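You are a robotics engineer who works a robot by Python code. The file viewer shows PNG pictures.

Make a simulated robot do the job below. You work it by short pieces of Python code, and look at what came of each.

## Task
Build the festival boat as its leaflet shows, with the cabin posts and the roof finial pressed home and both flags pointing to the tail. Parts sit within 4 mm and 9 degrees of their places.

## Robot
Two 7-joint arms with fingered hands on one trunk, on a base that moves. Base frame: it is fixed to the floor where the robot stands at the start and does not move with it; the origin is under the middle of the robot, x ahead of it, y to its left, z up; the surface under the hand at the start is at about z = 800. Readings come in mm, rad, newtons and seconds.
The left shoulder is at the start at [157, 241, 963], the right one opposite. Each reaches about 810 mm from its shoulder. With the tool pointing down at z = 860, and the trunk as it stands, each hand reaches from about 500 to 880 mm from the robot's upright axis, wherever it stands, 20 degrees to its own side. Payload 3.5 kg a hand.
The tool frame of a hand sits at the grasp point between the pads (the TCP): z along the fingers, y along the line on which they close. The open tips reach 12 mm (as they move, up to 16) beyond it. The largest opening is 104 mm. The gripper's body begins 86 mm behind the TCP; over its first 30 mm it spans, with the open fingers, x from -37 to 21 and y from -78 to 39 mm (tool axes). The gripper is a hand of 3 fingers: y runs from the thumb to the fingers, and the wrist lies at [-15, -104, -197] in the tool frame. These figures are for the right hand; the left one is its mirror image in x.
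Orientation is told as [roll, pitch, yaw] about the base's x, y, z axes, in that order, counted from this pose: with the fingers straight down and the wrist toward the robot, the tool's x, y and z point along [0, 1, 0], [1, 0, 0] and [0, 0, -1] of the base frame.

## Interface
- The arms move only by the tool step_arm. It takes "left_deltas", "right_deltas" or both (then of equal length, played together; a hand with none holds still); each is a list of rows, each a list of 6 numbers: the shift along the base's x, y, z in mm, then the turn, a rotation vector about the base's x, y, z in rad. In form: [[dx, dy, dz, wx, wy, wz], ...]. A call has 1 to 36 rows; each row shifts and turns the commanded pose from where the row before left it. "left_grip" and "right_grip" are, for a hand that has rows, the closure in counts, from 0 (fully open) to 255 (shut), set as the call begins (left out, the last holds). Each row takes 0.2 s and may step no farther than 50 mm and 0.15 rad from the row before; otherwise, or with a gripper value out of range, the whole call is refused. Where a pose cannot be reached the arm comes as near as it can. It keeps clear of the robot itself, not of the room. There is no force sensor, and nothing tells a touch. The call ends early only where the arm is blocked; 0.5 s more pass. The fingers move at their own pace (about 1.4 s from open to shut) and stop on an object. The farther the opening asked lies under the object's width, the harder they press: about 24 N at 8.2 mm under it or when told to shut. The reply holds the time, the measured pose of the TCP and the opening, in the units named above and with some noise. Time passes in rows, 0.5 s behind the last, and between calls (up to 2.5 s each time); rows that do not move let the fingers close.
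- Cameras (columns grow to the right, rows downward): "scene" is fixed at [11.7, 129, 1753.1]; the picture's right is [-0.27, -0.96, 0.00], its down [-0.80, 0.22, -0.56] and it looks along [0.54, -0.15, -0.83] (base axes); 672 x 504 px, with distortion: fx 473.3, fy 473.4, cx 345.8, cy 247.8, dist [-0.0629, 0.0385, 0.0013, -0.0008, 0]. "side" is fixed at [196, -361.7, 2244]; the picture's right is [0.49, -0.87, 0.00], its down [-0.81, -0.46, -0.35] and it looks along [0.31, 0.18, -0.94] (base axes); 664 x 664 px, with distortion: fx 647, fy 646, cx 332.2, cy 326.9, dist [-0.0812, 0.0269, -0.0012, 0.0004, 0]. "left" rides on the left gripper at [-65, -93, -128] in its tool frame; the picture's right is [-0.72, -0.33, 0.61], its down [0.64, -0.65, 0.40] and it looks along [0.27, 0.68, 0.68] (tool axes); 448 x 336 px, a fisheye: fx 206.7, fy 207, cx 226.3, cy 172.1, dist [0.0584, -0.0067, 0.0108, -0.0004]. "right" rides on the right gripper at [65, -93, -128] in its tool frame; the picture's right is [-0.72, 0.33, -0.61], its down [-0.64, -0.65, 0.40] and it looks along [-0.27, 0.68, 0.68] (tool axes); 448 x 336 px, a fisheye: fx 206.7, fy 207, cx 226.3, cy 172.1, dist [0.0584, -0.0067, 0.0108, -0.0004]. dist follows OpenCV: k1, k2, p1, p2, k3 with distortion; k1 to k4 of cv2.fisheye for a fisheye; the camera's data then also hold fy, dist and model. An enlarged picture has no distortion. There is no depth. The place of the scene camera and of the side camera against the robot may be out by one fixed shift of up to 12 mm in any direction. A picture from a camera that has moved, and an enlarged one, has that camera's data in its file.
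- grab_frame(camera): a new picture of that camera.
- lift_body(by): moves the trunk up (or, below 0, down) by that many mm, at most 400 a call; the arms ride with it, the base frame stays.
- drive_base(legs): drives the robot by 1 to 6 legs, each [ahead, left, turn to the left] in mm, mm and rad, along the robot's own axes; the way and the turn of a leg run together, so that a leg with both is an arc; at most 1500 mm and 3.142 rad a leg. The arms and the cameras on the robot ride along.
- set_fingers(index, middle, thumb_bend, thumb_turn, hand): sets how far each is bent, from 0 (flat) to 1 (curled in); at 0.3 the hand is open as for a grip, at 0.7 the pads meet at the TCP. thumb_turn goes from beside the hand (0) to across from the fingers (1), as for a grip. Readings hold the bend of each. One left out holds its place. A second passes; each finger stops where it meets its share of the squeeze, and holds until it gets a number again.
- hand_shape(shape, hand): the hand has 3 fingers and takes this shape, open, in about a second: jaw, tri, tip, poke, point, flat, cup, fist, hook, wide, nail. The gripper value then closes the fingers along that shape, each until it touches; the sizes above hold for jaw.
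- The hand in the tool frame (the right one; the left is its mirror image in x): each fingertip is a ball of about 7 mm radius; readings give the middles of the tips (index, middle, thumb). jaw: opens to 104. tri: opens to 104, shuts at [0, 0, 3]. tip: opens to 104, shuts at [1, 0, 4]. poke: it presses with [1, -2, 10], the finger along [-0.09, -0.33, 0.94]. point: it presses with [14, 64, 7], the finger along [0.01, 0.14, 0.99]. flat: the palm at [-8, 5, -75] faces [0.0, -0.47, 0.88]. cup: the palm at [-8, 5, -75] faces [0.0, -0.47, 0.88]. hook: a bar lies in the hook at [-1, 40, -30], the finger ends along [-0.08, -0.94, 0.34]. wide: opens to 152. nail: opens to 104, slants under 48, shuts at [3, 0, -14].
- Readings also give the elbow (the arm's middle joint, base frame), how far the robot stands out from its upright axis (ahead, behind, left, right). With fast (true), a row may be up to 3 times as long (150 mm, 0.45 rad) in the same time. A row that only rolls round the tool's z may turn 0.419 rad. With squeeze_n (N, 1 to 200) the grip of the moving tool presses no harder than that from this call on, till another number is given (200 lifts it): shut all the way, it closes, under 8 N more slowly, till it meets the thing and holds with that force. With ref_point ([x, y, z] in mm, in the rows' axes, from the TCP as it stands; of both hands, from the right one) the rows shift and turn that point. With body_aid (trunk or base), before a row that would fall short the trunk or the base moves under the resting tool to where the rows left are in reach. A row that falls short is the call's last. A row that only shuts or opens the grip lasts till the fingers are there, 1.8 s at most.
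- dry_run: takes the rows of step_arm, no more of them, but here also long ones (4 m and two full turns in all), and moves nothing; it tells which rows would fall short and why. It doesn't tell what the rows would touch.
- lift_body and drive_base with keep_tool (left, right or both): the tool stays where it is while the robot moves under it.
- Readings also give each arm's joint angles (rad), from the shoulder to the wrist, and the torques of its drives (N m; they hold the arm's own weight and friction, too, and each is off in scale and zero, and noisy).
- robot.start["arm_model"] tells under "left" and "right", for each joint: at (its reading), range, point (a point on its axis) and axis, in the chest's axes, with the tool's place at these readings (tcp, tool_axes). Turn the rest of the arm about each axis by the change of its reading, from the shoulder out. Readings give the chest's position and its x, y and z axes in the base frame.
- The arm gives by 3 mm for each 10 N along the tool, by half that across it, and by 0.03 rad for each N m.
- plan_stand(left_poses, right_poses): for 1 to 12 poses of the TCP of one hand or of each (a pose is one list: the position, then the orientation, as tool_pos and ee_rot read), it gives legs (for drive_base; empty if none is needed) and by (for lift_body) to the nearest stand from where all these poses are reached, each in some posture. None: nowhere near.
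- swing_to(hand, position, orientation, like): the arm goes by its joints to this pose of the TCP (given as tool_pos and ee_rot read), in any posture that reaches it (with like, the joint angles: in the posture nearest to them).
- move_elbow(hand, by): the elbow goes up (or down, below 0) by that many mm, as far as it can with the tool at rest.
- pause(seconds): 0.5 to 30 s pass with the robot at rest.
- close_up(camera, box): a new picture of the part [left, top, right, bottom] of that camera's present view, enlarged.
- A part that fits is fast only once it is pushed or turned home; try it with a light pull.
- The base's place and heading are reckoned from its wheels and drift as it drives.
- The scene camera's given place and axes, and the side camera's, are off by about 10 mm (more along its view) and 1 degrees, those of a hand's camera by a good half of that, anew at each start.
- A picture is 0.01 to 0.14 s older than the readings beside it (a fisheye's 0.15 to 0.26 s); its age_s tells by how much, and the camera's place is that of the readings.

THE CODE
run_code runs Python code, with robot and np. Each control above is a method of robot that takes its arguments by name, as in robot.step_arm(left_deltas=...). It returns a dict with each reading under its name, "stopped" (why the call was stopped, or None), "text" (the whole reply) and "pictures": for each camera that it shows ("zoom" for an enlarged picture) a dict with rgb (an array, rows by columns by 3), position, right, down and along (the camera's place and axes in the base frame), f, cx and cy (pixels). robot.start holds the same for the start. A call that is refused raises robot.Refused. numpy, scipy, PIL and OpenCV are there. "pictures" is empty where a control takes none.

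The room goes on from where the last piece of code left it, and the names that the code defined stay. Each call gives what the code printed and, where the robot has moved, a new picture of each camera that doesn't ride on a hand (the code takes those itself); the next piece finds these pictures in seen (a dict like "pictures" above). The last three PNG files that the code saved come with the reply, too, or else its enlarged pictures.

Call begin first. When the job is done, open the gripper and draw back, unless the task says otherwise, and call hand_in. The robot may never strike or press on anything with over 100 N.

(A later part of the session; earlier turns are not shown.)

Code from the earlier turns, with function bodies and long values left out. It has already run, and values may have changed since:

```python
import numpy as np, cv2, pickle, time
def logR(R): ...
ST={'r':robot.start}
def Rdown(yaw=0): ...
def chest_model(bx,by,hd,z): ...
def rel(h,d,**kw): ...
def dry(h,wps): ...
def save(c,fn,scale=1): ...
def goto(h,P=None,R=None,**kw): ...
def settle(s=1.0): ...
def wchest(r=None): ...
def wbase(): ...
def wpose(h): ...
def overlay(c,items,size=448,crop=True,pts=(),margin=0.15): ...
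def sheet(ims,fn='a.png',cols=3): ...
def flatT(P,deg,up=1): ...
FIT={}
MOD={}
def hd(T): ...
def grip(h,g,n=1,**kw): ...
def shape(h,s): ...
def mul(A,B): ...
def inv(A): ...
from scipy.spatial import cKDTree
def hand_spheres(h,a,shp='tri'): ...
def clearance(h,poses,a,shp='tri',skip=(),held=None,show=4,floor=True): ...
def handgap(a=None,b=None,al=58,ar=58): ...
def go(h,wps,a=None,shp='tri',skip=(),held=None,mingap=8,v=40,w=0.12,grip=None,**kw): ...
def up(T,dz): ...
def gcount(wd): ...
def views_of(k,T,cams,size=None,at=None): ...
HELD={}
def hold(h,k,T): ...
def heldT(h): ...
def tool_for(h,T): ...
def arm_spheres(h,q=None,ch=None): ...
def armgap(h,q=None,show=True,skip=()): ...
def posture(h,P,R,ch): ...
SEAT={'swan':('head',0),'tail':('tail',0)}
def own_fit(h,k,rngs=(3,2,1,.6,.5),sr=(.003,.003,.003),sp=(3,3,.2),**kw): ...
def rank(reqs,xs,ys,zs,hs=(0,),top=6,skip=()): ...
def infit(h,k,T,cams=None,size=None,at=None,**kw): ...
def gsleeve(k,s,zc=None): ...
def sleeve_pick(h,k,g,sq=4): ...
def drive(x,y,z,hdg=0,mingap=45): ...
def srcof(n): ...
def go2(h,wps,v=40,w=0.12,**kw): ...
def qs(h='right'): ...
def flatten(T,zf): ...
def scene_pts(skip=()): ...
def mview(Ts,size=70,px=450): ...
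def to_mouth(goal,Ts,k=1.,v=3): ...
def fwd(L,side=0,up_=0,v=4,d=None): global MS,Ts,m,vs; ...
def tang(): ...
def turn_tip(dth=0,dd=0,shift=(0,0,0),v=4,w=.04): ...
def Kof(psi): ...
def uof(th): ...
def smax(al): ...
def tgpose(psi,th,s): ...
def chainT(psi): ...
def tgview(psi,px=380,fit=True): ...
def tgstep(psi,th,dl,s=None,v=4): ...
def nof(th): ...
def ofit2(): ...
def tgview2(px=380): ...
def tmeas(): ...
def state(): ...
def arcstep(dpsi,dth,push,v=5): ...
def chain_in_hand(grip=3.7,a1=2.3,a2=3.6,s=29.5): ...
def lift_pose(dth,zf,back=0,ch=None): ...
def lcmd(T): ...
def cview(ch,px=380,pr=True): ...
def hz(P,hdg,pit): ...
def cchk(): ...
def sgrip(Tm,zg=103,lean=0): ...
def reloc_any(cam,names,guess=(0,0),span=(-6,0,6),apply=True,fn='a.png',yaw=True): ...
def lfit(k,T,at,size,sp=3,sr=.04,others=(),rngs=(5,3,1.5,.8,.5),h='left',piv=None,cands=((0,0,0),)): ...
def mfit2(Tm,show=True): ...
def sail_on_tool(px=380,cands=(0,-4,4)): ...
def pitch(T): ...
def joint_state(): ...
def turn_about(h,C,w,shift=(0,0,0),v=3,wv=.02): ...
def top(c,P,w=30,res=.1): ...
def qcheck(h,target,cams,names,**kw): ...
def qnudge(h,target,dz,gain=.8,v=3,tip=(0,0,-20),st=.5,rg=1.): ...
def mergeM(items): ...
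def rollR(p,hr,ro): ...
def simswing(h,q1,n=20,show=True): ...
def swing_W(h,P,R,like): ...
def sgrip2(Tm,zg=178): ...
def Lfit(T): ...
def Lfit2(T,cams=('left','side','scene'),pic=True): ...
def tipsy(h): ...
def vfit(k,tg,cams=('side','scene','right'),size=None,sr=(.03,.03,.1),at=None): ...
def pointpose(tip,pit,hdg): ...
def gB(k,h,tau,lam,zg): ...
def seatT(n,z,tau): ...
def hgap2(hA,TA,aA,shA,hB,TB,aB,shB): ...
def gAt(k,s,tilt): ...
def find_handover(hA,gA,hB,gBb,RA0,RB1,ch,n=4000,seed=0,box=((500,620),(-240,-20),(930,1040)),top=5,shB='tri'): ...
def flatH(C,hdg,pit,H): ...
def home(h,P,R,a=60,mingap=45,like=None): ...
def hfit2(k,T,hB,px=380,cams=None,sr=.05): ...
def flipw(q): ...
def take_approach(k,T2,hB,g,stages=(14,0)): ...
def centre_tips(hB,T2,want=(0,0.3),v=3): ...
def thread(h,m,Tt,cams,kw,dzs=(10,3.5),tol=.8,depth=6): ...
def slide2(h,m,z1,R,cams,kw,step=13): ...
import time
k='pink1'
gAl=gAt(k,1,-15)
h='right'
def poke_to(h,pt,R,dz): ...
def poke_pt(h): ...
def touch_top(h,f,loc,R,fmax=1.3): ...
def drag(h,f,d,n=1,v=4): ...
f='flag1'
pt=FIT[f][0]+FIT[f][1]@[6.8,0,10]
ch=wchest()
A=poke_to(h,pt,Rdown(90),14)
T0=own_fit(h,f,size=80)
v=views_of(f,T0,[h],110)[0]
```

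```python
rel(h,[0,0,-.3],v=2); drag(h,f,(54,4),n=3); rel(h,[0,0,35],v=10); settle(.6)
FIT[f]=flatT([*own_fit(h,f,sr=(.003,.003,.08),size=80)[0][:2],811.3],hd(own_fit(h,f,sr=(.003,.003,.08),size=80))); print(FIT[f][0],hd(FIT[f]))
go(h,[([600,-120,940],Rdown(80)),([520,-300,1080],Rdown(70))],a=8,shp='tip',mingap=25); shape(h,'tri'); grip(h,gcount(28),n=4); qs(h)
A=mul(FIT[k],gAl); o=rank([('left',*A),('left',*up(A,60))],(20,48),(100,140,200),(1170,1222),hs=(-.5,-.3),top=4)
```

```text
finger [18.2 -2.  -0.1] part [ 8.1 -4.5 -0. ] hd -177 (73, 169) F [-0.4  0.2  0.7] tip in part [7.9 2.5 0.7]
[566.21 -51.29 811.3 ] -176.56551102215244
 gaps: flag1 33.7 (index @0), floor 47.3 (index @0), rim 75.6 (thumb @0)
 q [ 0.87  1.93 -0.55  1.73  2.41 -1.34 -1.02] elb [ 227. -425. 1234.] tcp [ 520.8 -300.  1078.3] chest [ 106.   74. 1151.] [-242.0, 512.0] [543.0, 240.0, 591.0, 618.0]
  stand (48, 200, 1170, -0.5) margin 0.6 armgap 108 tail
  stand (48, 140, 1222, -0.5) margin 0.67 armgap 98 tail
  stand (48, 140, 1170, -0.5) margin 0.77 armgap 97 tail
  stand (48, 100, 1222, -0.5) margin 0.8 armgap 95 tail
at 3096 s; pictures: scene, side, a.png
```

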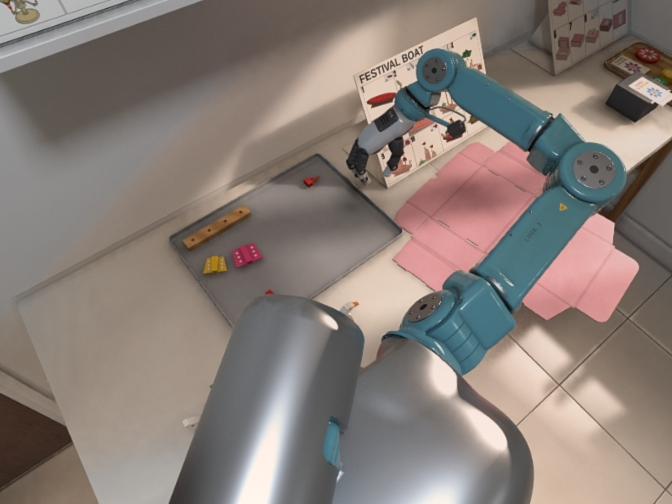

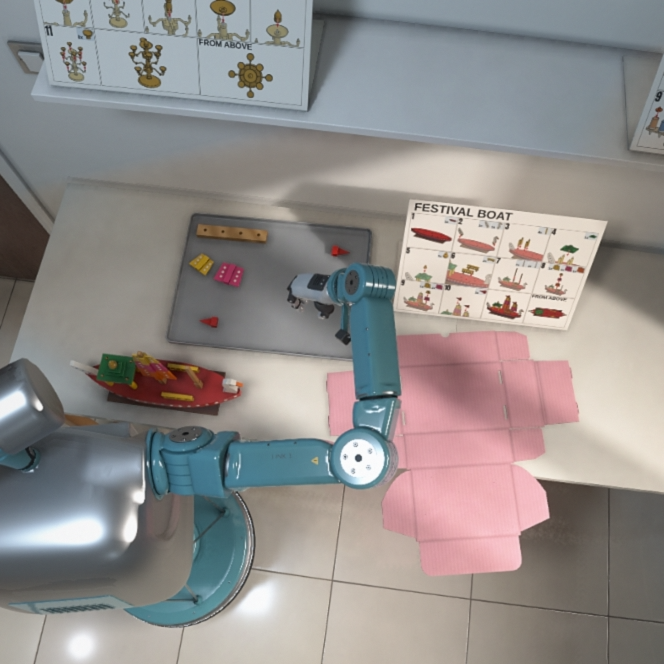

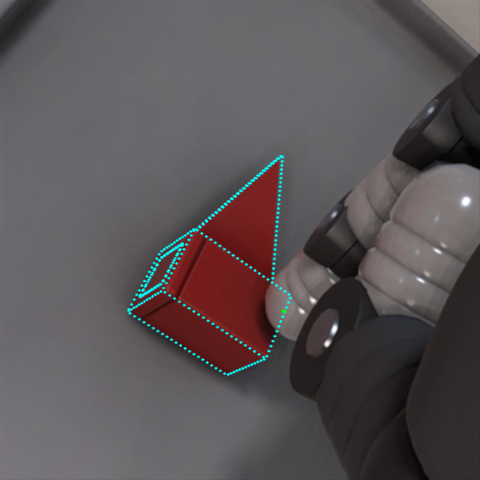

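```python
drive(48,120,1200,-28); qs('left'); qs('right')
h='left'; shape(h,'tip'); grip(h,gcount(67),n=4)
wp=[([660,20,960],Rdown(-25))]
print(dry(h,wp)[:150]); go(h,wp,shp='tip',mingap=25); settle(.8); qs(h); armgap(h)
reloc_any(h,['pink1','y1','flag1','swan'],(0,0),span=(-6,0,6))
```

```text
drive gaps [(48, 'shelf'), (142, 'shelf')]
 base [ 46.97 121.56  -0.51] chest z 1200.0
 q [ 1.22  1.2  -0.68  1.65 -1.4   1.45  2.65] elb [ 464.  492. 1158.] tcp [ 653.9  198.6 1075.7] chest [  88.   96. 1200.] [-294.0, 460.0] [543.0, 240.0, 583.0, 620.0]
 q [ 1.01  1.76 -0.58  1.69  2.24 -1.46 -0.89] elb [-170. -364. 1242.] tcp [ 136.6 -468.8 1127.7] chest [  88.   96. 1200.] [-294.0, 460.0] [543.0, 240.0, 583.0, 620.0]
left hand would fall short: row 1 (row 1: joint 5, 7 at its end (1 is at the shoulder); short by 61.0 mm and 0.279 rad; another posture of the arm rea
left hand would fall short: row 1 (row 1: joint 5, 7 at its end (1 is at the shoulder); short by 61.0 mm and 0.279 rad; another posture of the arm reaches the last pose; with body_aid the robot looks for a place from which the rows are in reach)
left fingertips at the last pose, as now bent (base frame): [[620.0, 319.0, 956.0], [576.0, 328.0, 1007.0], [538.0, 318.0, 956.0]]
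Traceback (most recent call last):
  File "code457", line 4, in <module>
    print(dry(h,wp)[:150]); go(h,wp,shp='tip',mingap=25); settle(.8); qs(h); armgap(h)
                            ~~^^^^^^^^^^^^^^^^^^^^^^^^^^
RuntimeError: not in reach
at 3104 s; pictures: scene, side
```

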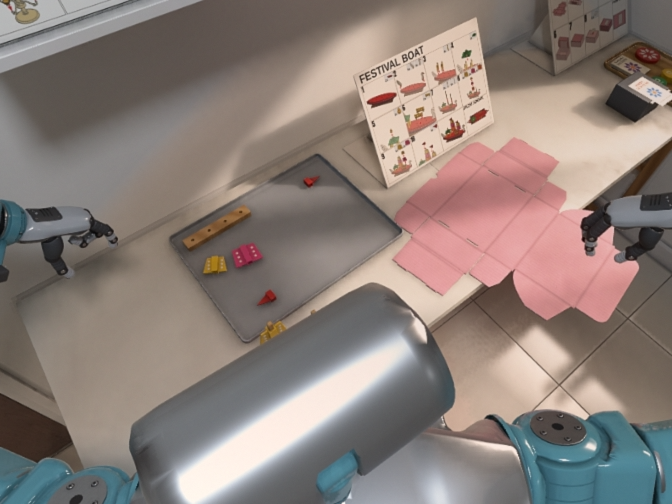

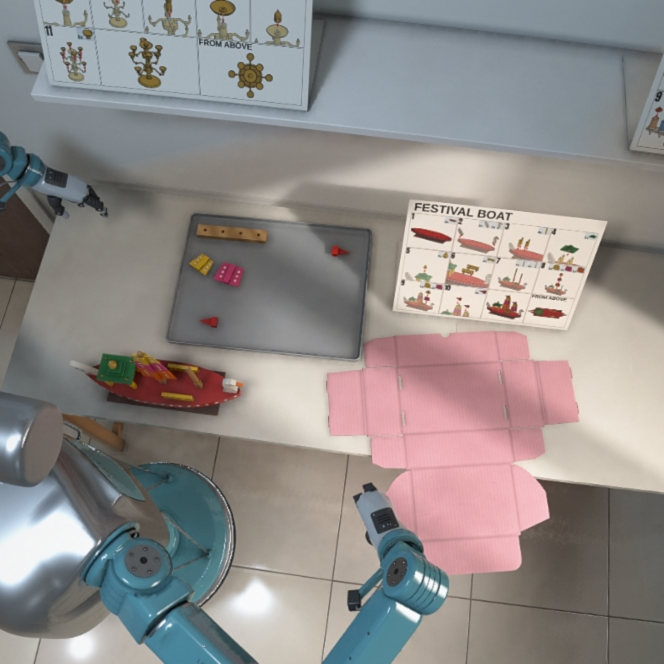

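```python
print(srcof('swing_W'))
ch=wchest()
for P_,yw in (((600,180,1020),-40),((560,220,1030),-60),((620,120,1000),-30),((520,260,1060),-60)):
    R_=Rdown(yw); p=posture(h,np.array(P_,float),R_,ch)
    if p is None: print('none'); continue
    ps,mp,lo,hi=simswing(h,p[0],n=16); print(P_,p[0].round(2),round(p[1],2),lo.round(0),hi.round(0),end=' '); clearance(h,ps,45,'tip',show=3)
```

```text
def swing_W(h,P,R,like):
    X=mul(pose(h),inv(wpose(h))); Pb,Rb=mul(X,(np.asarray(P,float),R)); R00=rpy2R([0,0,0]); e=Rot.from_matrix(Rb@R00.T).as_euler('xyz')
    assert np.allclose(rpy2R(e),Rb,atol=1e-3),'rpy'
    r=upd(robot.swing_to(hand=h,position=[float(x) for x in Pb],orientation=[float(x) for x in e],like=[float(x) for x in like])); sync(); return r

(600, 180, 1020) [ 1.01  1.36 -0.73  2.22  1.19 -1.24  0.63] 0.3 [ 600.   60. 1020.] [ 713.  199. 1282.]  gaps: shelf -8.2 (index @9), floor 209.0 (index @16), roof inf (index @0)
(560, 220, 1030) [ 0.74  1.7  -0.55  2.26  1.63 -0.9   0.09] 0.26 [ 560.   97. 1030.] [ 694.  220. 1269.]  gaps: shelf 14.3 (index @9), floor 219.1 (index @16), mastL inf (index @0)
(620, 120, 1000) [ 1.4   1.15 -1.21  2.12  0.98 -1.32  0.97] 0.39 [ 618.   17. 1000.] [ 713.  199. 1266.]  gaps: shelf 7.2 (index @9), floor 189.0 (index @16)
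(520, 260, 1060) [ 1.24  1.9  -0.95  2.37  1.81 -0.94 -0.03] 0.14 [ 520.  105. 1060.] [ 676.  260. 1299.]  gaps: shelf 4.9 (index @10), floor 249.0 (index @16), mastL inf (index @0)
at 3104 s; pictures: none, as the robot has not moved
```

```python
P,R=wpose(h); wp=[([640,210,940],R)]; print(dry(h,wp)[:120])
go(h,wp,shp='tip',mingap=40); settle(.5); qs(h); ch=wchest()
for P_,yw in (((620,180,940),-40),((630,150,930),-40),((600,200,940),-50)):
    R_=Rdown(yw); p=posture(h,np.array(P_,float),R_,ch)
    if p is None: print('none'); continue
    ps,mp,lo,hi=simswing(h,p[0],n=16); print(P_,p[0].round(2),round(p[1],2),lo.round(0),hi.round(0),end=' '); clearance(h,ps,45,'tip',show=3)
```

```text
every row is in reach
left fingertips at the last pose, as now bent (base frame): [[503.0, 449.0, 936.0], [485.0, 490.0,
 gaps: shelf 39.3 (palm @0), floor 129.0 (index @6)
Traceback (most recent call last):
  File "code459", line 2, in <module>
    go(h,wp,shp='tip',mingap=40); settle(.5); qs(h); ch=wchest()
    ~~^^^^^^^^^^^^^^^^^^^^^^^^^^
RuntimeError: too close
at 3104 s; pictures: scene, side
```

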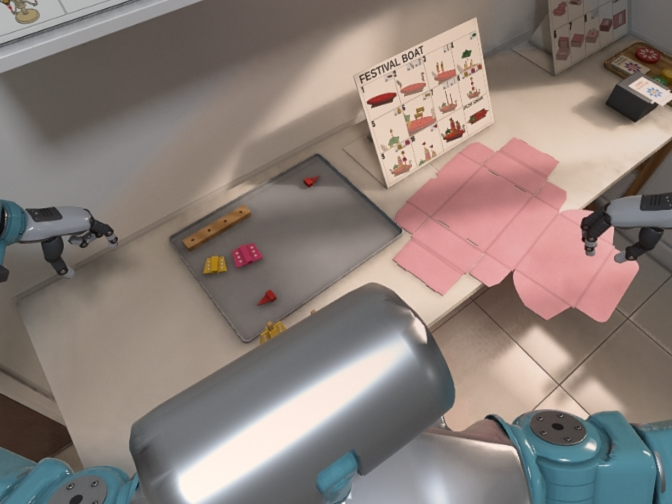

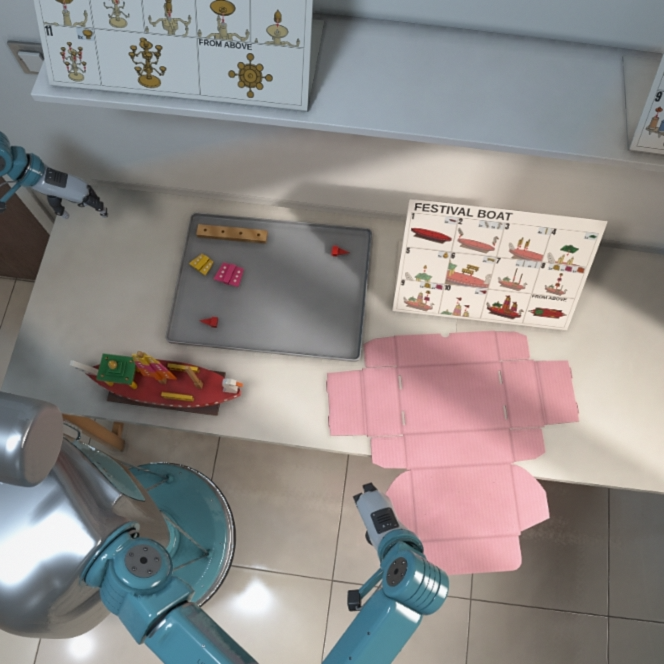

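```python
go(h,wp,shp='tip',mingap=30); settle(.5); qs(h); ch=wchest()
for P_,yw in (((620,180,940),-40),((630,150,930),-40),((600,200,940),-50)):
    R_=Rdown(yw); p=posture(h,np.array(P_,float),R_,ch)
    if p is None: print('none'); continue
    ps,mp,lo,hi=simswing(h,p[0],n=16); print(P_,p[0].round(2),round(p[1],2),lo.round(0),hi.round(0),end=' '); clearance(h,ps,45,'tip',show=3)
```

```text
gaps: shelf 39.3 (palm @0), floor 129.0 (index @6)
 q [ 0.86  1.3  -0.74  1.72 -1.4   1.06  2.49] elb [ 435.  520. 1135.] tcp [643.  210.8 940.8] chest [  88.   96. 1200.] [-294.0, 460.0] [520.0, 240.0, 591.0, 620.0]
(620, 180, 940) [ 0.77  1.31 -0.73  2.12  1.   -1.06  0.6 ] 0.4 [620.  81. 940.] [ 726.  211. 1109.]  gaps: floor 129.0 (index @16), hull inf (index @0)
(630, 150, 930) [ 0.93  1.21 -0.91  2.05  0.95 -1.08  0.64] 0.47 [630.  67. 930.] [ 732.  211. 1103.]  gaps: floor 119.0 (index @16), hull inf (index @0)
(600, 200, 940) [ 0.76  1.46 -0.79  2.15  1.18 -0.87  0.38] 0.37 [600.  94. 940.] [ 708.  211. 1098.]  gaps: floor 129.0 (index @16), rail1 inf (index @0), roof inf (index @0)
at 3105 s; pictures: scene, side
```

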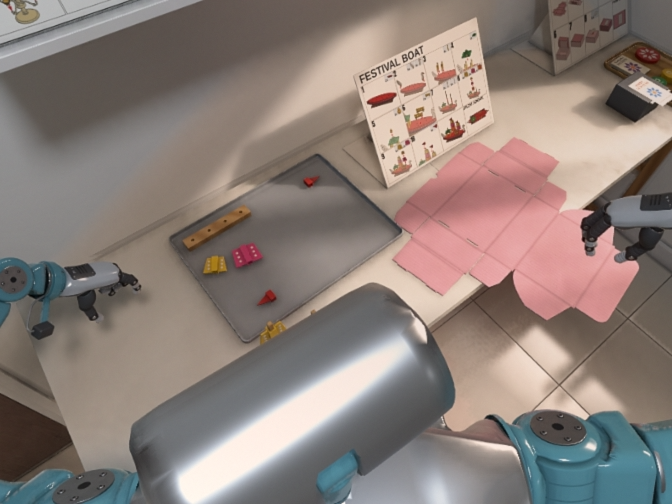

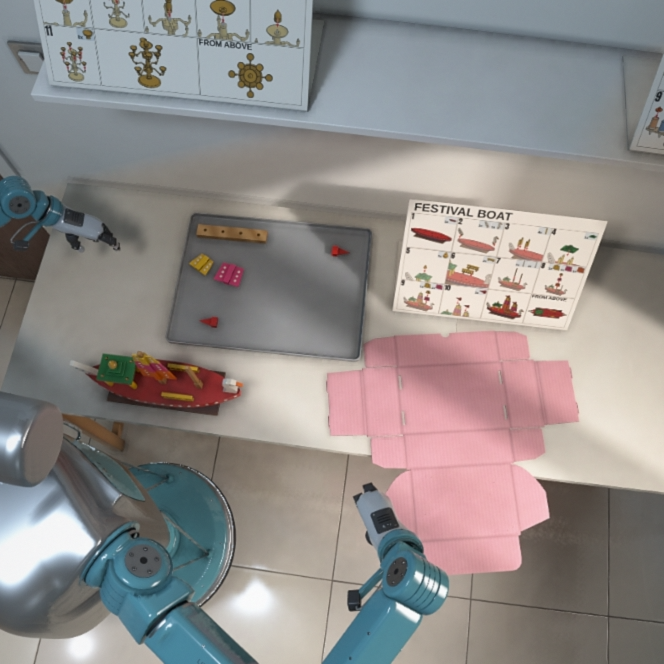

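```python
home(h,np.array([630,150,935.]),Rdown(-40),a=45)
wp=[([660,0,930],Rdown(-20))]
go(h,wp,shp='tip',mingap=25); settle(.8); qs(h); armgap(h)
reloc_any(h,['pink1','y1','flag1','swan'],(0,0),span=(-6,0,6))
```

```text
swing [ 0.9  1.2 -0.9  2.1  1.  -1.1  0.6] box [630.  67. 935.] [ 732.  211. 1107.] gap 124 hands 645
 q [ 0.94  1.21 -0.91  2.05  0.97 -1.08  0.63] elb [ 446.  501. 1123.] tcp [629.5 149.3 935.5] chest [  87.   97. 1202.] [-294.0, 460.0] [550.0, 240.0, 588.0, 620.0]
 gaps: floor 114.6 (index @7), hull inf (index @0)
 q [ 1.14  0.59 -1.    1.68  0.56 -1.49  1.02] elb [ 496.  328. 1069.] tcp [659.2  -1.3 930.8] chest [  87.   97. 1202.] [-294.0, 460.0] [652.0, 240.0, 464.0, 620.0]
 arm left mastL 149, y2 151, tail 163
   pink1 [-2.4 -8.9  0.1] q 0.94 n 230
   y1 [-1.  -5.4  0.1] q 0.83 n 181
   flag1 [-2.  -6.2  0. ] q 0.70 n 64
 yaw 0.43 deg, shift [1.8 7. ] res [1.9 1.9 0.1]
at 3111 s; pictures: scene, side, a.png
```

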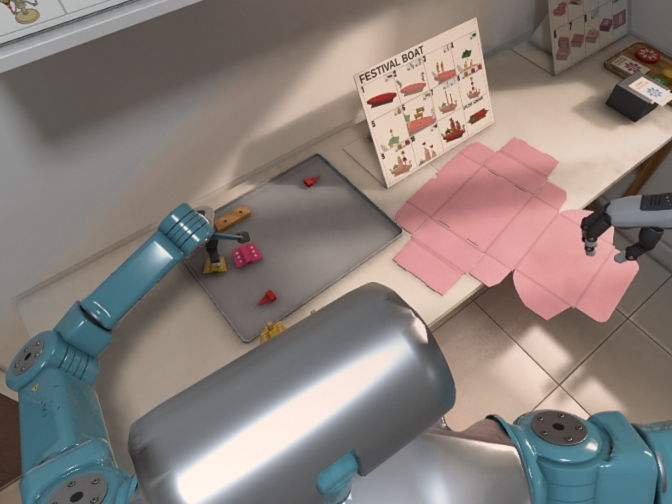

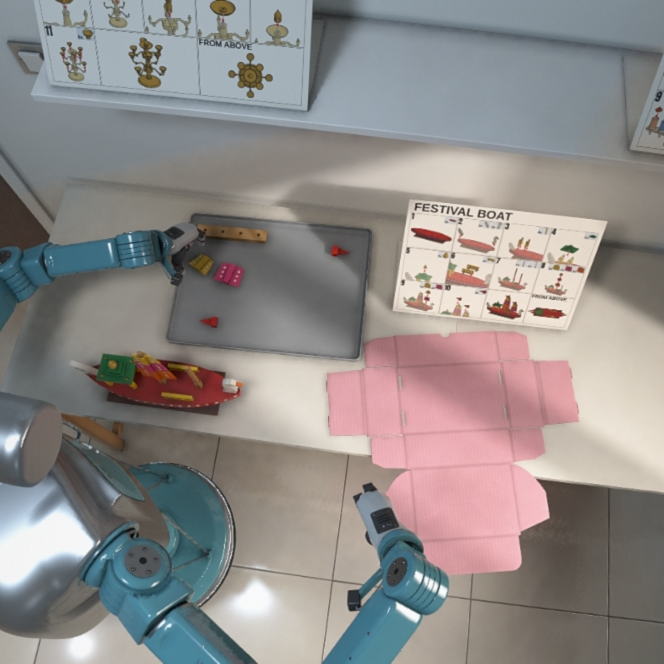

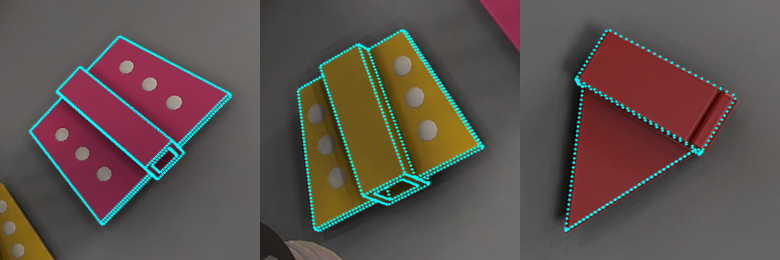

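```python
for tilt in (0,-8,-15,-22):
    g_=gAt(k,1,tilt)
    print(tilt,[ (zg,lam,hgap2('left',g_,29.5,'tip','right',gB(k,'right',-1,lam,zg),21,'tri')) for zg,lam in ((27,22),(32,22),(32,15))])
FIT[k]=flatten(own_fit(h,k,sr=(.003,.003,.05)),804.5)
A=mul(FIT[k],gAl); go(h,[up(A,45)],shp='tip',mingap=15,skip=(k,)); settle(.7); qs(h); armgap(h)
FIT[k]=flatten(own_fit(h,k,sr=(.003,.003,.05)),804.5); print(FIT[k][0],hd(FIT[k]),ST['r']['left_gripper_width']); clearance(h,[mul(FIT[k],gAl)],41,'tip',skip=(k,))
```

```text
0 [(27, 22, (2.2, 'middle', 'thumb')), (32, 22, (2.4, 'middle', 'thumb')), (32, 15, (2.4, 'middle', 'thumb'))]
-8 [(27, 22, (4.0, 'middle', 'thumb')), (32, 22, (4.2, 'middle', 'thumb')), (32, 15, (4.2, 'middle', 'thumb'))]
-15 [(27, 22, (6.0, 'middle', 'thumb')), (32, 22, (6.2, 'middle', 'thumb')), (32, 15, (6.2, 'middle', 'thumb'))]
-22 [(27, 22, (8.2, 'middle', 'thumb')), (32, 22, (8.4, 'middle', 'thumb')), (32, 15, (8.4, 'middle', 'thumb'))]
 gaps: floor 45.2 (index @4), rack 58.5 (index @4), y1 63.4 (index @4)
 q [ 1.02  0.41 -0.95  1.33  0.44 -1.15  1.18] elb [ 474.  286. 1032.] tcp [687.  -57.8 856.3] chest [  88.   99. 1202.] [-294.0, 460.0] [703.0, 240.0, 416.0, 620.0]
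 arm left tail 110, roof 120, post2 127
[658.42 -56.   811.4 ] -9.51149757235318 70.1
 gaps: floor 0.2 (index @0), y1 35.2 (middle @0), rack 39.8 (index @0), flag1 64.3 (thumb @0)
at 3113 s; pictures: scene, side, 15154_zoom.png, 15161_zoom.png
```

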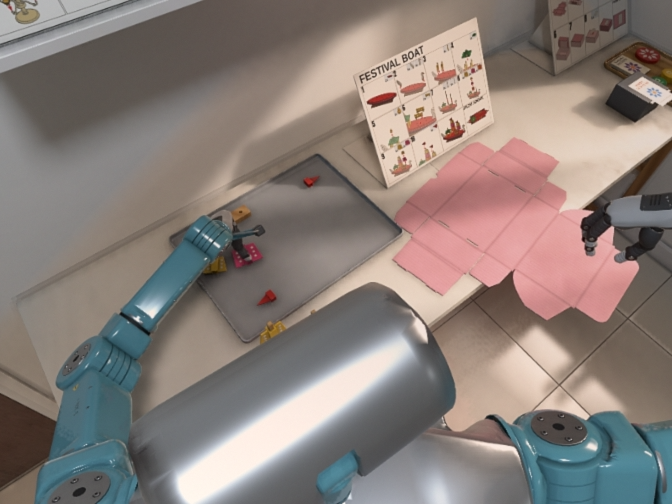

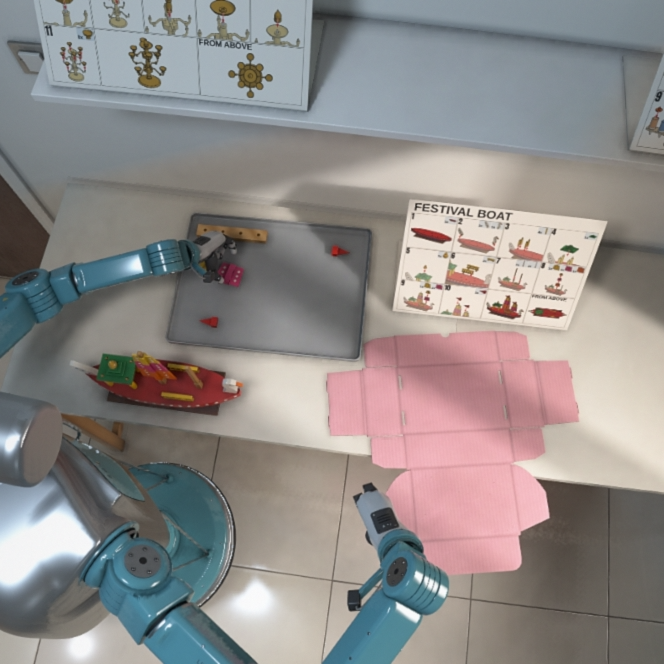

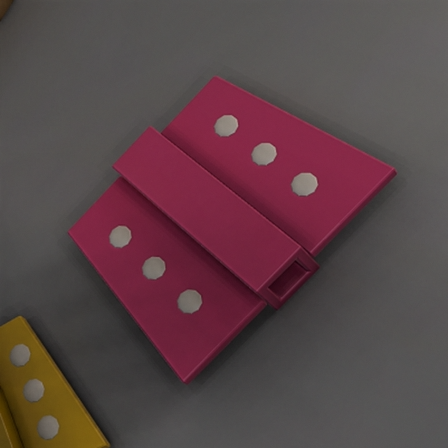

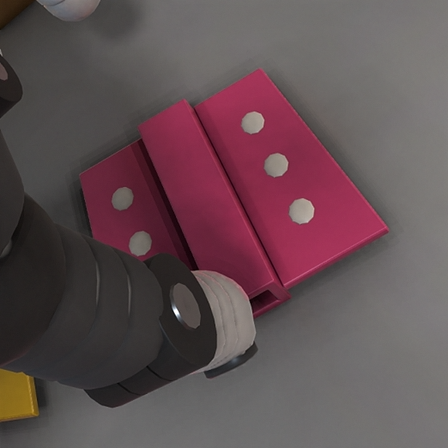

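```python
T=sleeve_pick(h,k,gAl,sq=4)
```

```text
centre [ 1.59 -1.86 -4.36] tool axes [-0.39  1.86  4.62]
  centre [ 0.85  0.08 -1.11] tool axes [0.5  0.83 1.02]
  centre [ 1.32  0.78 -6.98] tool axes [2.76 1.15 6.49]
  centre [ 0.04  0.   -0.71] tool axes [0.19 0.03 0.68]
 F [-0.15 -0.03  0.21] [array([ 2.11,  0.63, 64.37]), array([  1.38,   0.62, -16.73])]
 closed [[0.1, 23.5, 4.2], [9.7, -2.9, -55.1], [0.5, -35.0, 2.6]] 43.2 [-0.1   0.09  0.1 ]
 part moved [-3.86  0.54  0.03]
 lifted [[0.1, 23.5, 4.2], [9.7, -2.9, -55.1], [0.5, -35.0, 2.6]]
 P [654.17 -55.88 820.17] x [-0.01  0.01  1.  ] tips in part [ 0.8  -0.33 52.66] [ 2.6  -0.66 -5.84] ['155/201'] 43.2
 P [652.36 -55.64 823.97] x [0.02 0.   1.  ] tips in part [-1.29 -0.35 54.47] [-1.42 -0.77 -4.05] ['188/203'] 43.2
at 3127 s; pictures: scene, side, a.png
```

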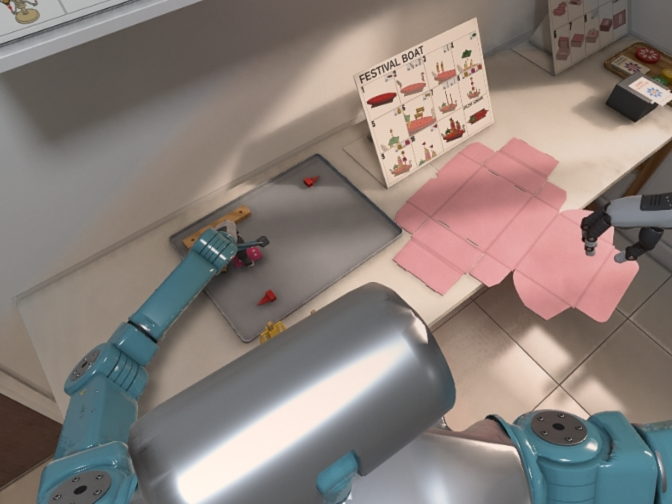

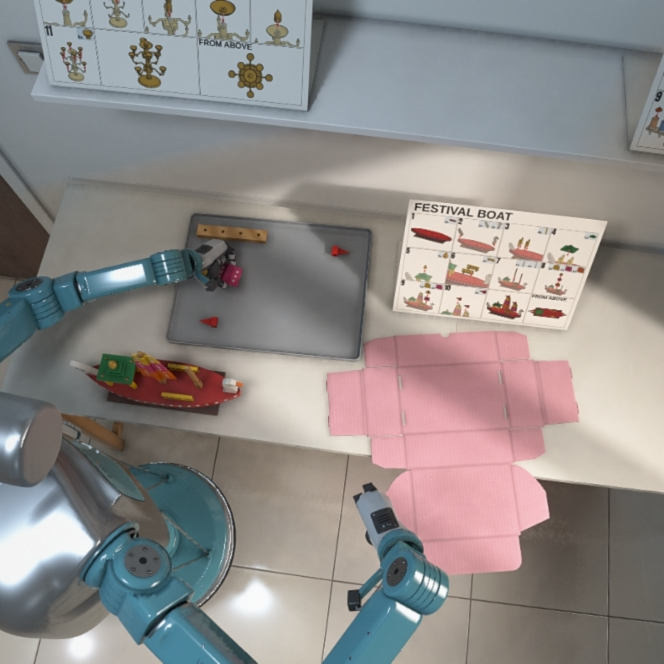

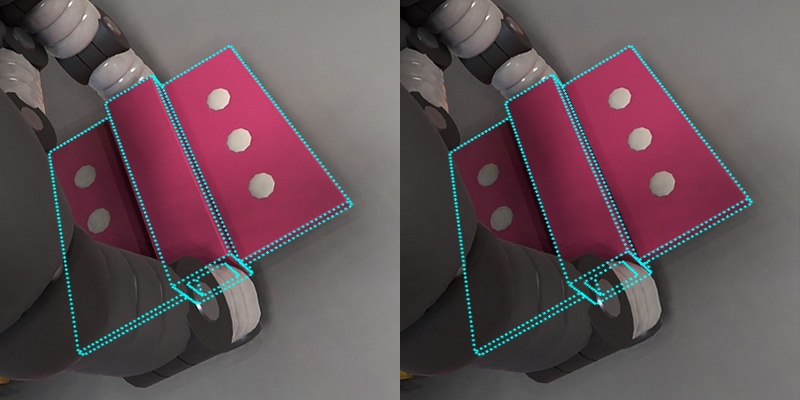

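```python
rel(h,[0,0,30],v=12)
gBb=gB(k,'right',-1,22,32); gAh=inv(HELD['left'][1])
def eval_ho(T,gA_,gB_,ch,hA='left',hB='right',aA=30,aB=21):
    pts=np.vstack([v[::3] for kk,v in scene_pts((k,)).items() if kk in('mastL','mastS','swan','finial','roof','pink2','leaflet','y2','tail','orange','shelf')]); tr=cKDTree(pts)
    def ev(T):
        A=mul(T,gA_); B=mul(T,gB_); ms=[]; gs=[]; qq=[]
        for h_,X in ((hA,A),(hB,B),(hB,(B[0]-B[1][:,2]*50,B[1])),(hA,(A[0]-A[1][:,2]*55,A[1]))):
            p=posture(h_,*X,ch)
            if p is None or p[1]<.15: return None
            C,Rr,_=hand_spheres(h_,25); C=C@X[1].T+X[0]; C2,R2=arm_spheres(h_,p[0],ch); C=np.vstack([C,C2]); Rr=np.r_[Rr,R2]
            gs.append(min((tr.query(C)[0]-Rr).min(),np.where(C[:,0]+Rr>290,C[:,2]-Rr-815,999).min())); ms.append(min(p[1],abs(p[0][5])+.1,1.9-p[0][1])); qq.append(p[0])
        return min(ms),min(gs),qq
    return ev(T) if T is not None else ev
import itertools
t0=time.time()
for st in ((-62,-72,0,1222),(-40,0,0,1222),(0,40,-.25,1200)):
    ch=chest_model(*st); ev=eval_ho(None,gAh,gBb,ch); out=[]
    for cx,cy,cz,hg,pit in itertools.product((540,590),(-140,-80,-20),(930,980),(-40,-20,0),(0,15,30)):
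        r=ev(flatH((cx,cy,cz),hg,pit,50))
        if r: out.append((min(r[0],.55)+min(r[1],70)/200-(cz-930)/900,(cx,cy,cz,hg,pit),r))
    out.sort(key=lambda t:-t[0]); print(st,len(out),'%.0f s'%(time.time()-t0))
    for o in out[:4]: print('  ',o[1],'m %.2f gap %.0f'%o[2][:2],o[2][2][0].round(1),o[2][2][1].round(1))
```

```text
(-62, -72, 0, 1222) 62 2 s
   (590, -20, 930, -40, 15) m 0.62 gap 62 [ 1.1  0.3 -0.9  0.9  1.4 -0.8 -0.4] [ 1.3  0.2 -1.4  0.9 -1.5  0.6 -0.9]
   (540, -80, 980, -40, 0) m 0.61 gap 86 [ 1.3  0.2 -1.1  1.1  1.3 -1.   0.1] [ 1.2  0.5 -1.3  1.3 -1.3  0.8 -0.8]
   (540, -80, 980, -20, 0) m 0.67 gap 75 [ 1.3  0.3 -1.2  1.3  1.  -1.   0.7] [ 1.3  0.3 -1.3  0.7 -1.   1.2 -1.4]
   (540, -20, 980, -40, 0) m 0.75 gap 72 [ 1.3  0.4 -1.   1.2  1.3 -1.1  0. ] [ 1.3  0.4 -1.4  1.3 -1.4  0.7 -0.7]
(-40, 0, 0, 1222) 67 4 s
   (590, -20, 930, -40, 15) m 0.62 gap 62 [ 1.2  0.2 -1.   1.   1.3 -0.7 -0.1] [ 1.2  0.5 -1.3  1.2 -1.6  0.7 -0.9]
   (590, -20, 930, -20, 15) m 0.56 gap 60 [ 1.1  0.3 -1.1  1.3  0.6 -0.7  0.7] [ 1.3  0.2 -1.2  0.6 -1.2  1.1 -1.7]
   (540, -20, 980, -40, 0) m 0.66 gap 72 [ 1.4  0.3 -1.2  1.2  1.3 -1.   0.2] [ 1.2  0.6 -1.3  1.4 -1.4  0.7 -0.7]
   (540, -20, 980, -20, 0) m 0.70 gap 73 [ 1.4  0.3 -1.3  1.4  1.  -1.   0.9] [ 1.3  0.4 -1.3  1.  -1.   1.1 -1.4]
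(0, 40, -0.25, 1200) 65 6 s
   (590, -140, 930, -40, 15) m 0.70 gap 62 [ 1.2  0.3 -1.1  1.4  0.7 -0.8  0.6] [ 1.3  0.5 -1.3  1.1 -1.2  0.9 -1.3]
   (590, -80, 930, -40, 15) m 0.79 gap 62 [ 1.1  0.5 -1.   1.6  0.8 -0.8  0.6] [ 1.3  0.4 -1.4  1.2 -1.3  0.8 -1.2]
   (590, -20, 930, -40, 15) m 0.68 gap 62 [ 1.   0.6 -1.   1.7  0.9 -0.8  0.5] [ 1.3  0.3 -1.3  1.2 -1.5  0.8 -1. ]
   (540, -140, 980, -40, 0) m 0.68 gap 94 [ 1.4  0.3 -1.3  1.4  1.  -1.1  0.8] [ 1.2  0.6 -1.2  1.3 -1.2  1.  -1.1]
at 3128 s; pictures: scene, side
```

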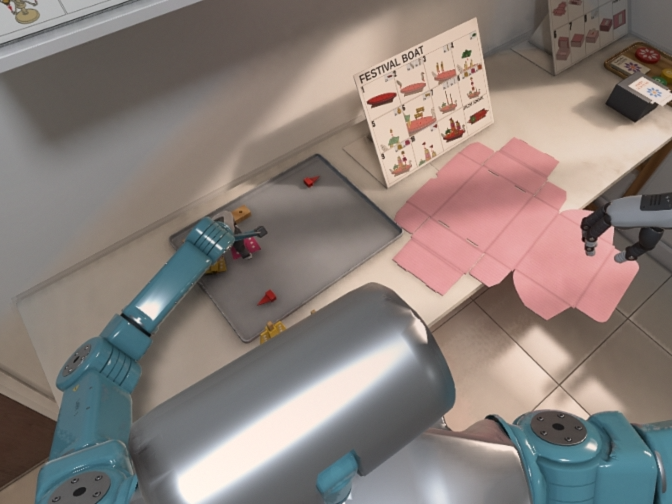

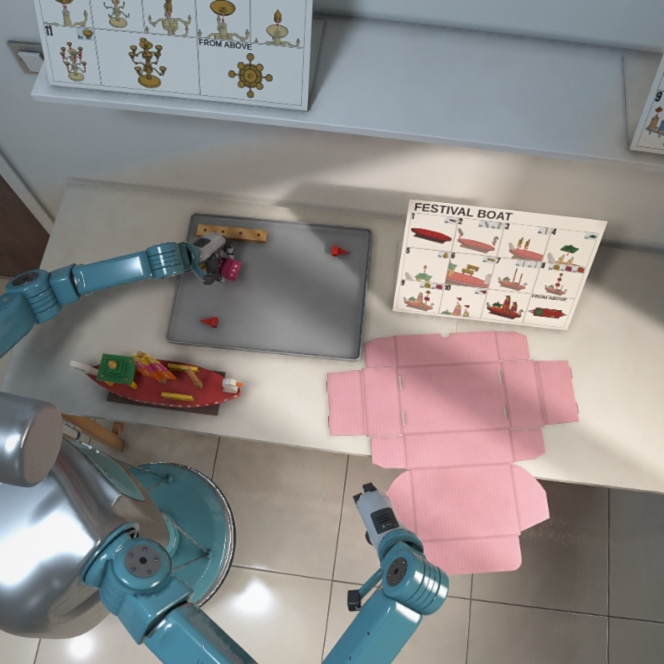

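```python
Tn=flatH((640,-140,925),-58,8,50); go(h,[tool_for(h,Tn)],a=30,shp='tip',held=HELD[h],mingap=20,v=25,w=.08); settle(.5); qs(h); armgap(h)
b=wbase(); drive(b[0],b[1],1222,0,mingap=40); qs(h)
drive(-62,-72,1222,0,mingap=40); qs(h); qs('right')
T,im=infit(h,k,heldT(h)); hold(h,k,T); FIT[k]=T
reloc_any(h,['y1','flag1','flag2','swan','rail1'],(0,0),span=(-8,0,8))
```

```text
gaps: floor 41.6 (thumb @0), y1 45.4 (part @0), rack 62.7 (index @0)
 q [ 1.21  0.36 -1.01  1.19  1.12 -0.86  0.18] elb [ 490.  262. 1074.] tcp [ 643.5 -144.9  927.7] chest [  88.  100. 1200.] [-294.0, 460.0] [697.0, 240.0, 402.0, 620.0]
 arm left tail 144, roof 152, y2 154
 drive gaps [(95, 'y1'), (244, 'shelf')]
 base [ 46.   121.52   0.01] chest z 1222.0
 q [ 1.07  0.23 -0.69  1.15  0.93 -1.02  0.04] elb [ 360.  429. 1064.] tcp [698.7 178.7 949.8] chest [  88.  121. 1222.] [-316.0, 438.0] [697.0, 240.0, 367.0, 620.0]
 drive gaps [(75, 'mastL'), (241, 'shelf')]
 base [-64.68 -82.03   0.02] chest z 1222.0
 q [ 1.07  0.23 -0.69  1.15  0.93 -1.02  0.04] elb [ 247.  230. 1067.] tcp [587.9 -16.8 950. ] chest [ -21.  -80. 1222.] [-316.0, 438.0] [697.0, 240.0, 367.0, 620.0]
 q [ 0.98  1.72 -0.55  1.67  2.22 -1.48 -0.88] elb [  -1. -606. 1256.] tcp [ 309.6 -544.8 1149.8] chest [ -21.  -80. 1222.] [-316.0, 438.0] [697.0, 240.0, 367.0, 620.0]
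 P [561.39  -3.6  942.84] x [-0.13  0.07  0.99] tips in part [-0.87 -0.39 53.91] [-0.61 -0.53 -4.61] ['157/201'] 43.1
   y1 [-8. -8.  0.] q 0.00 n 0
   flag1 [ 1.8  6.5 -0. ] q 0.74 n 111
   flag2 [ 5.4  8.2 -0. ] q 0.84 n 111
   rail1 [ 2.1 -4.4  0. ] q 0.41 n 91
 yaw -0.61 deg, shift [-3.6 -7.3] res [0.6 0.6]
at 3137 s; pictures: scene, side, a.png
```

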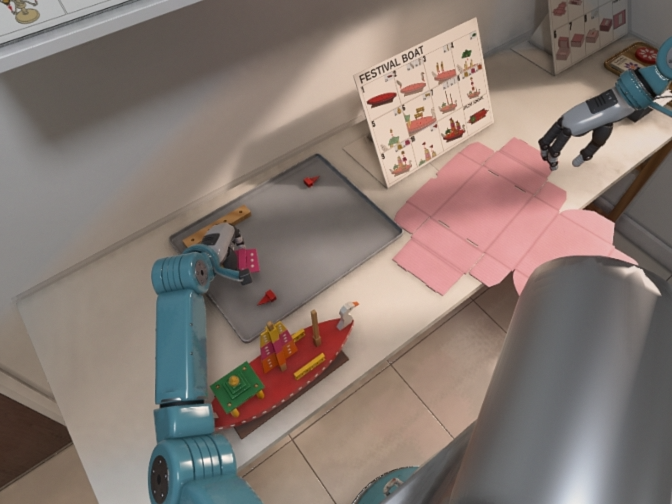

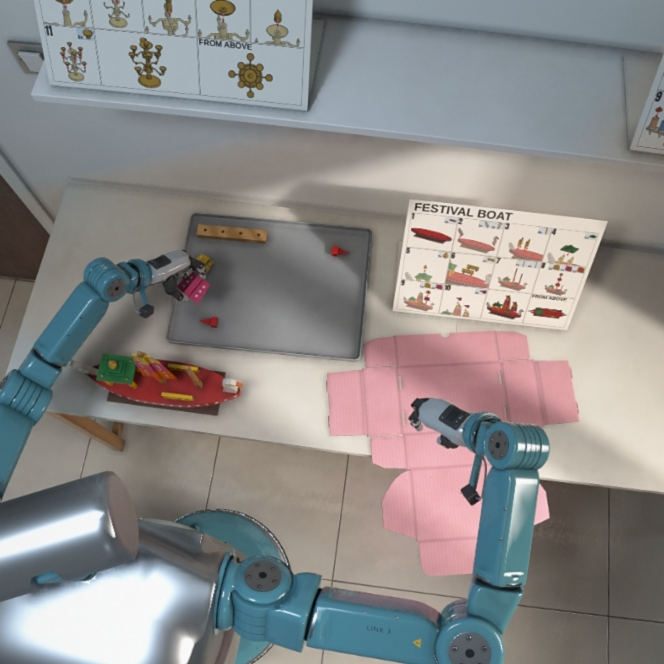

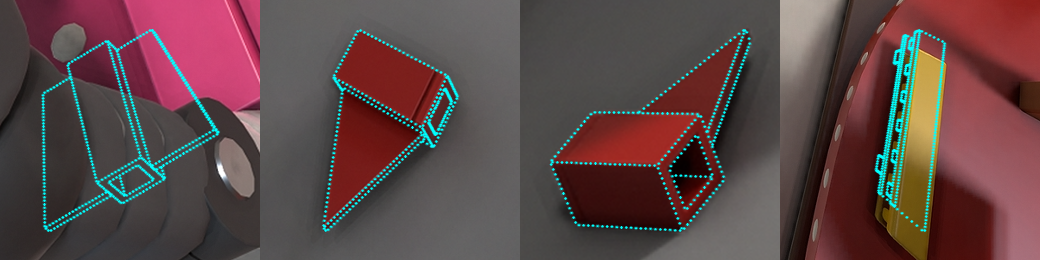

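```python
FIT[k]=heldT('left'); ch=wchest(); print(wbase())
gAh=inv(HELD['left'][1]); ev=eval_ho(None,gAh,gBb,ch); out=[]
for cx,cy,cz,hg,pit in itertools.product((545,565,585),(-90,-60,-30),(935,955),(-45,-35,-25),(5,15)):
    r=ev(flatH((cx,cy,cz),hg,pit,50))
    if r: out.append((min(r[0],.55)+min(r[1],80)/200-(cz-930)/900,(cx,cy,cz,hg,pit),r))
out.sort(key=lambda t:-t[0])
for o in out[:5]: print('  ',o[1],'m %.2f gap %.0f'%o[2][:2],o[2][2][0].round(1),o[2][2][1].round(1))
TH=flatH(out[0][1][:3],*out[0][1][3:],50); B=mul(TH,gBb)
print([n for n in SEAT.items()][-6:])
Tseat=seatT('fore',35,-1) if False else None
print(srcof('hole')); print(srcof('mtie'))
```

```text
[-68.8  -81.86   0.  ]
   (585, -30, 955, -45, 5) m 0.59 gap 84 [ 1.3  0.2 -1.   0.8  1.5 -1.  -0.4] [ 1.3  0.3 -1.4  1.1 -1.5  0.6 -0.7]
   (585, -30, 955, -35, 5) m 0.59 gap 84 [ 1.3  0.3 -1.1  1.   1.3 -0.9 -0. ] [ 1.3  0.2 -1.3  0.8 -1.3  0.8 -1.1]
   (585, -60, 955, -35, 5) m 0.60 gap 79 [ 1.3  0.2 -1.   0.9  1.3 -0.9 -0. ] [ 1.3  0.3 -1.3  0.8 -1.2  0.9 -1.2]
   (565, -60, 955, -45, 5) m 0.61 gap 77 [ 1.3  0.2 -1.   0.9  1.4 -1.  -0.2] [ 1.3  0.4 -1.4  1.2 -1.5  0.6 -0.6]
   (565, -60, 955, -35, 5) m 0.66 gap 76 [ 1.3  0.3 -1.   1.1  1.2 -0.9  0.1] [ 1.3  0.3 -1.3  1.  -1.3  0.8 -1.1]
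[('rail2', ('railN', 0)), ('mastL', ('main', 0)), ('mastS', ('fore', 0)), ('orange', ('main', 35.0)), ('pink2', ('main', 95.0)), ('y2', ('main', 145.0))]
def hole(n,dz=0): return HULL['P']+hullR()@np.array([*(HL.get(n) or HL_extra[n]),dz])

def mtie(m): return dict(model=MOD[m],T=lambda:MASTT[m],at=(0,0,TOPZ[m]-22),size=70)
at 3137 s; pictures: none, as the robot has not moved
```

```python
TH=flatH((565,-55,950),-35,8,50); B=mul(TH,gBb)
for z in (170,143,100,55,35):
    X=mul(seatT('fore',z,-1),gBb); p=posture('right',*X,ch); print(z,X[0].round(0),p[0].round(2),round(p[1],2),flipw(p[0])[4:].round(2),end=' '); armgap('right',p[0],skip=(k,)); clearance('right',[X],14,'tri',skip=(k,'mastS'),show=3)
p=posture('right',*B,ch); print(p[0].round(2),flipw(p[0]).round(2))
X=mul(seatT('fore',170,-1),gBb); print('rot',np.linalg.norm(logR(X[1]@B[1].T)),B[1].round(2),X[1].round(2))
```

```text
170 [ 387.  -67. 1053.] [ 0.58  0.54 -0.66  2.19  0.73 -0.84  1.42] 0.32 [-2.42  0.84 -1.72]  arm right swan 199, mastS 204, y2 245
 gaps: y2 59.7 (index @0), mastL 70.0 (index @0), pink2 70.3 (middle @0)
143 [ 387.  -67. 1026.] [ 0.52  0.54 -0.67  2.15  0.72 -0.77  1.36] 0.36 [-2.43  0.77 -1.78]  arm right swan 178, mastS 191, floor 232
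 gaps: y2 53.3 (index @0), pink2 57.1 (middle @0), mastL 69.5 (index @0)
100 [387. -67. 983.] [ 0.43  0.53 -0.69  2.07  0.73 -0.65  1.26] 0.45 [-2.42  0.65 -1.89]  arm right swan 149, mastS 177, floor 191
 gaps: pink2 46.0 (index @0), y2 47.3 (index @0), orange 54.8 (middle @0)
55 [387. -67. 938.] [ 0.37  0.51 -0.7   1.96  0.78 -0.53  1.12] 0.56 [-2.37  0.53 -2.03]  arm right swan 122, floor 149, hull 165
 gaps: swan 19.3 (palm2 @0), orange 41.1 (index @0), pink2 41.1 (index @0)
35 [387. -67. 918.] [ 0.42  0.56 -0.81  1.9   0.74 -0.42  1.18] 0.61 [-2.4   0.42 -1.96]  arm right swan 113, floor 131, hull 151
 gaps: swan 3.6 (palm2 @0), rail1 34.6 (middle @0), orange 39.5 (index @0)
[ 1.24  0.34 -1.28  1.05 -1.37  0.78 -1.02] [ 1.24  0.34 -1.28  1.05  1.77 -0.78  2.12]
rot 1.5477593660474744 [[ 0.97  0.11  0.23]
 [-0.22 -0.08  0.97]
 [ 0.13 -0.99 -0.05]] [[-0.01  1.   -0.04]
 [ 0.37  0.04  0.93]
 [ 0.93  0.   -0.37]]
at 3137 s; pictures: none, as the robot has not moved
```

```python
go('left',[tool_for('left',TH)],a=30,shp='tip',held=HELD['left'],mingap=20,v=20,w=.08); settle(.6); qs('left'); armgap('left')
T,im=infit('left',k,heldT('left')); hold('left',k,T); FIT[k]=T
B=mul(T,gBb); Pp=B[0]-B[1][:,2]*110; p=posture('right',Pp,B[1],wchest()); q=p[0] if p[0][5]<0 else flipw(p[0]); print(q.round(2))
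ps,mp,lo,hi=simswing('right',q,n=20); print(lo,hi); clearance('right',ps,22,'tri'); print(min(handgap(None,p_,30,22) for p_ in ps))
qq0=np.array(ST['r']['right_joint angles']); print([round(armgap('right',qq0+(q-qq0)*s,show=False)) for s in np.linspace(0,1,9)])
```

```text
gaps: mastL 65.2 (cam @2), y2 66.7 (cam @2), pink2 89.1 (cam @2)
 q [ 1.08  0.18 -0.72  1.14  0.97 -1.05 -0.02] elb [ 255.  210. 1066.] tcp [569.9 -58.4 954.1] chest [ -24.  -80. 1222.] [-316.0, 438.0] [683.0, 240.0, 352.0, 620.0]
 arm left y2 60, mastL 62, pink2 84
 P [544.92 -42.17 947.21] x [-0.11  0.08  0.99] tips in part [-0.94 -0.42 54.06] [-0.71 -0.57 -4.46] ['163/201'] 43.1
[ 1.17  0.65 -1.21  1.28  1.85 -0.85  2.03]
[ 302.78 -548.33  957.37] [ 544.63 -170.93 1150.29]
 gaps: pink1 74.0 (index @20), floor 98.0 (middle @20), swan inf (index @0), hull inf (index @0)
(np.float64(81.1), 'index', 'thumb')
[382, 347, 317, 295, 282, 277, 268, 237, 215]
at 3139 s; pictures: scene, side, 15258_zoom.png
```

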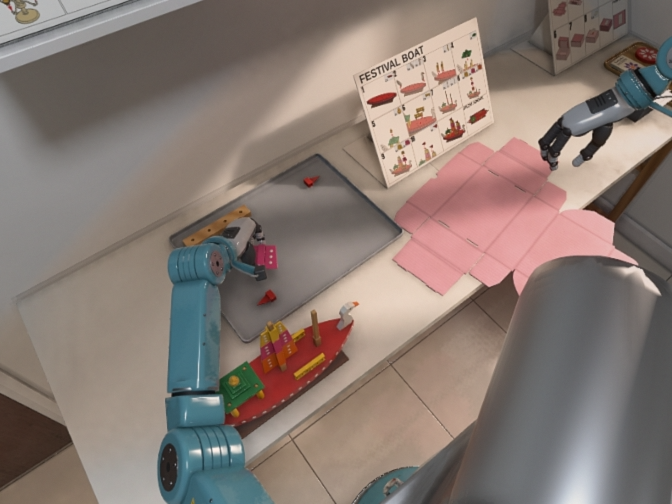

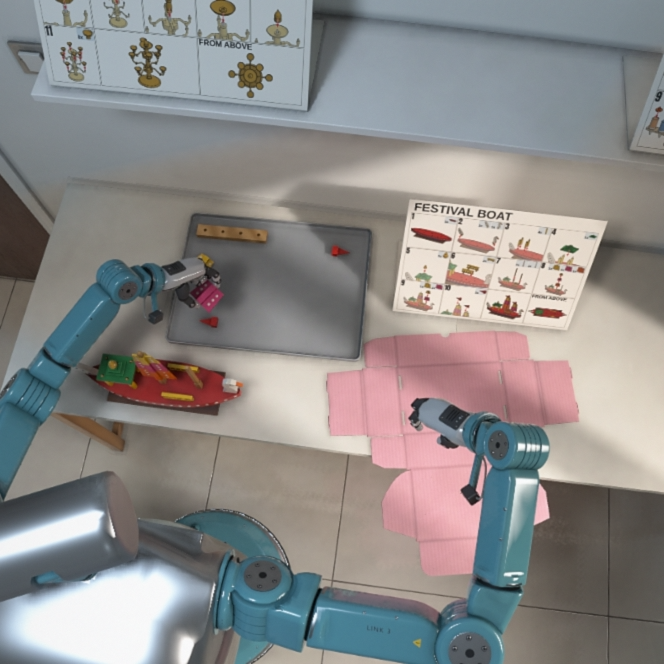

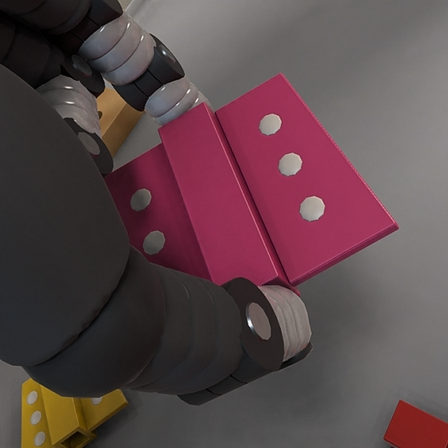

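```python
swing_W('right',Pp,B[1],q); settle(.5); qs('right'); print(ST['r']['right_shape'],ST['r']['right_gripper_width'])
go2('right',[(B[0]-B[1][:,2]*48,B[1])],v=20); settle(.7); qs('right')
T2,ims=hfit2(k,heldT('left'),'right'); sheet(ims,'a.png',cols=4)
```

```text
q [ 1.13  0.64 -1.13  1.28  1.8  -0.89  2.03] elb [ 224. -461. 1092.] tcp [ 545.  -172.3  956.7] chest [ -24.  -80. 1222.] [-316.0, 438.0] [683.0, 240.0, 352.0, 474.0]
tri 26.8
 q [ 1.18  0.49 -1.2   1.2   1.74 -0.83  2.12] elb [ 246. -420. 1095.] tcp [ 556.4 -110.2  955.8] chest [ -24.  -80. 1222.] [-316.0, 438.0] [684.0, 240.0, 352.0, 433.0]
  moved [-0.3  0.1 -1. ] [-0.1 -0.4  0.1] [219, 231, 277, 203] [311, 296, 349, 334] [0.  0.7 1.6 1.5] tips [[-18.3, 41.4, 56.6], [-17.7, 49.1, 39.6], [25.4, 47.1, 48.7]]
at 3145 s; pictures: scene, side, a.png
```

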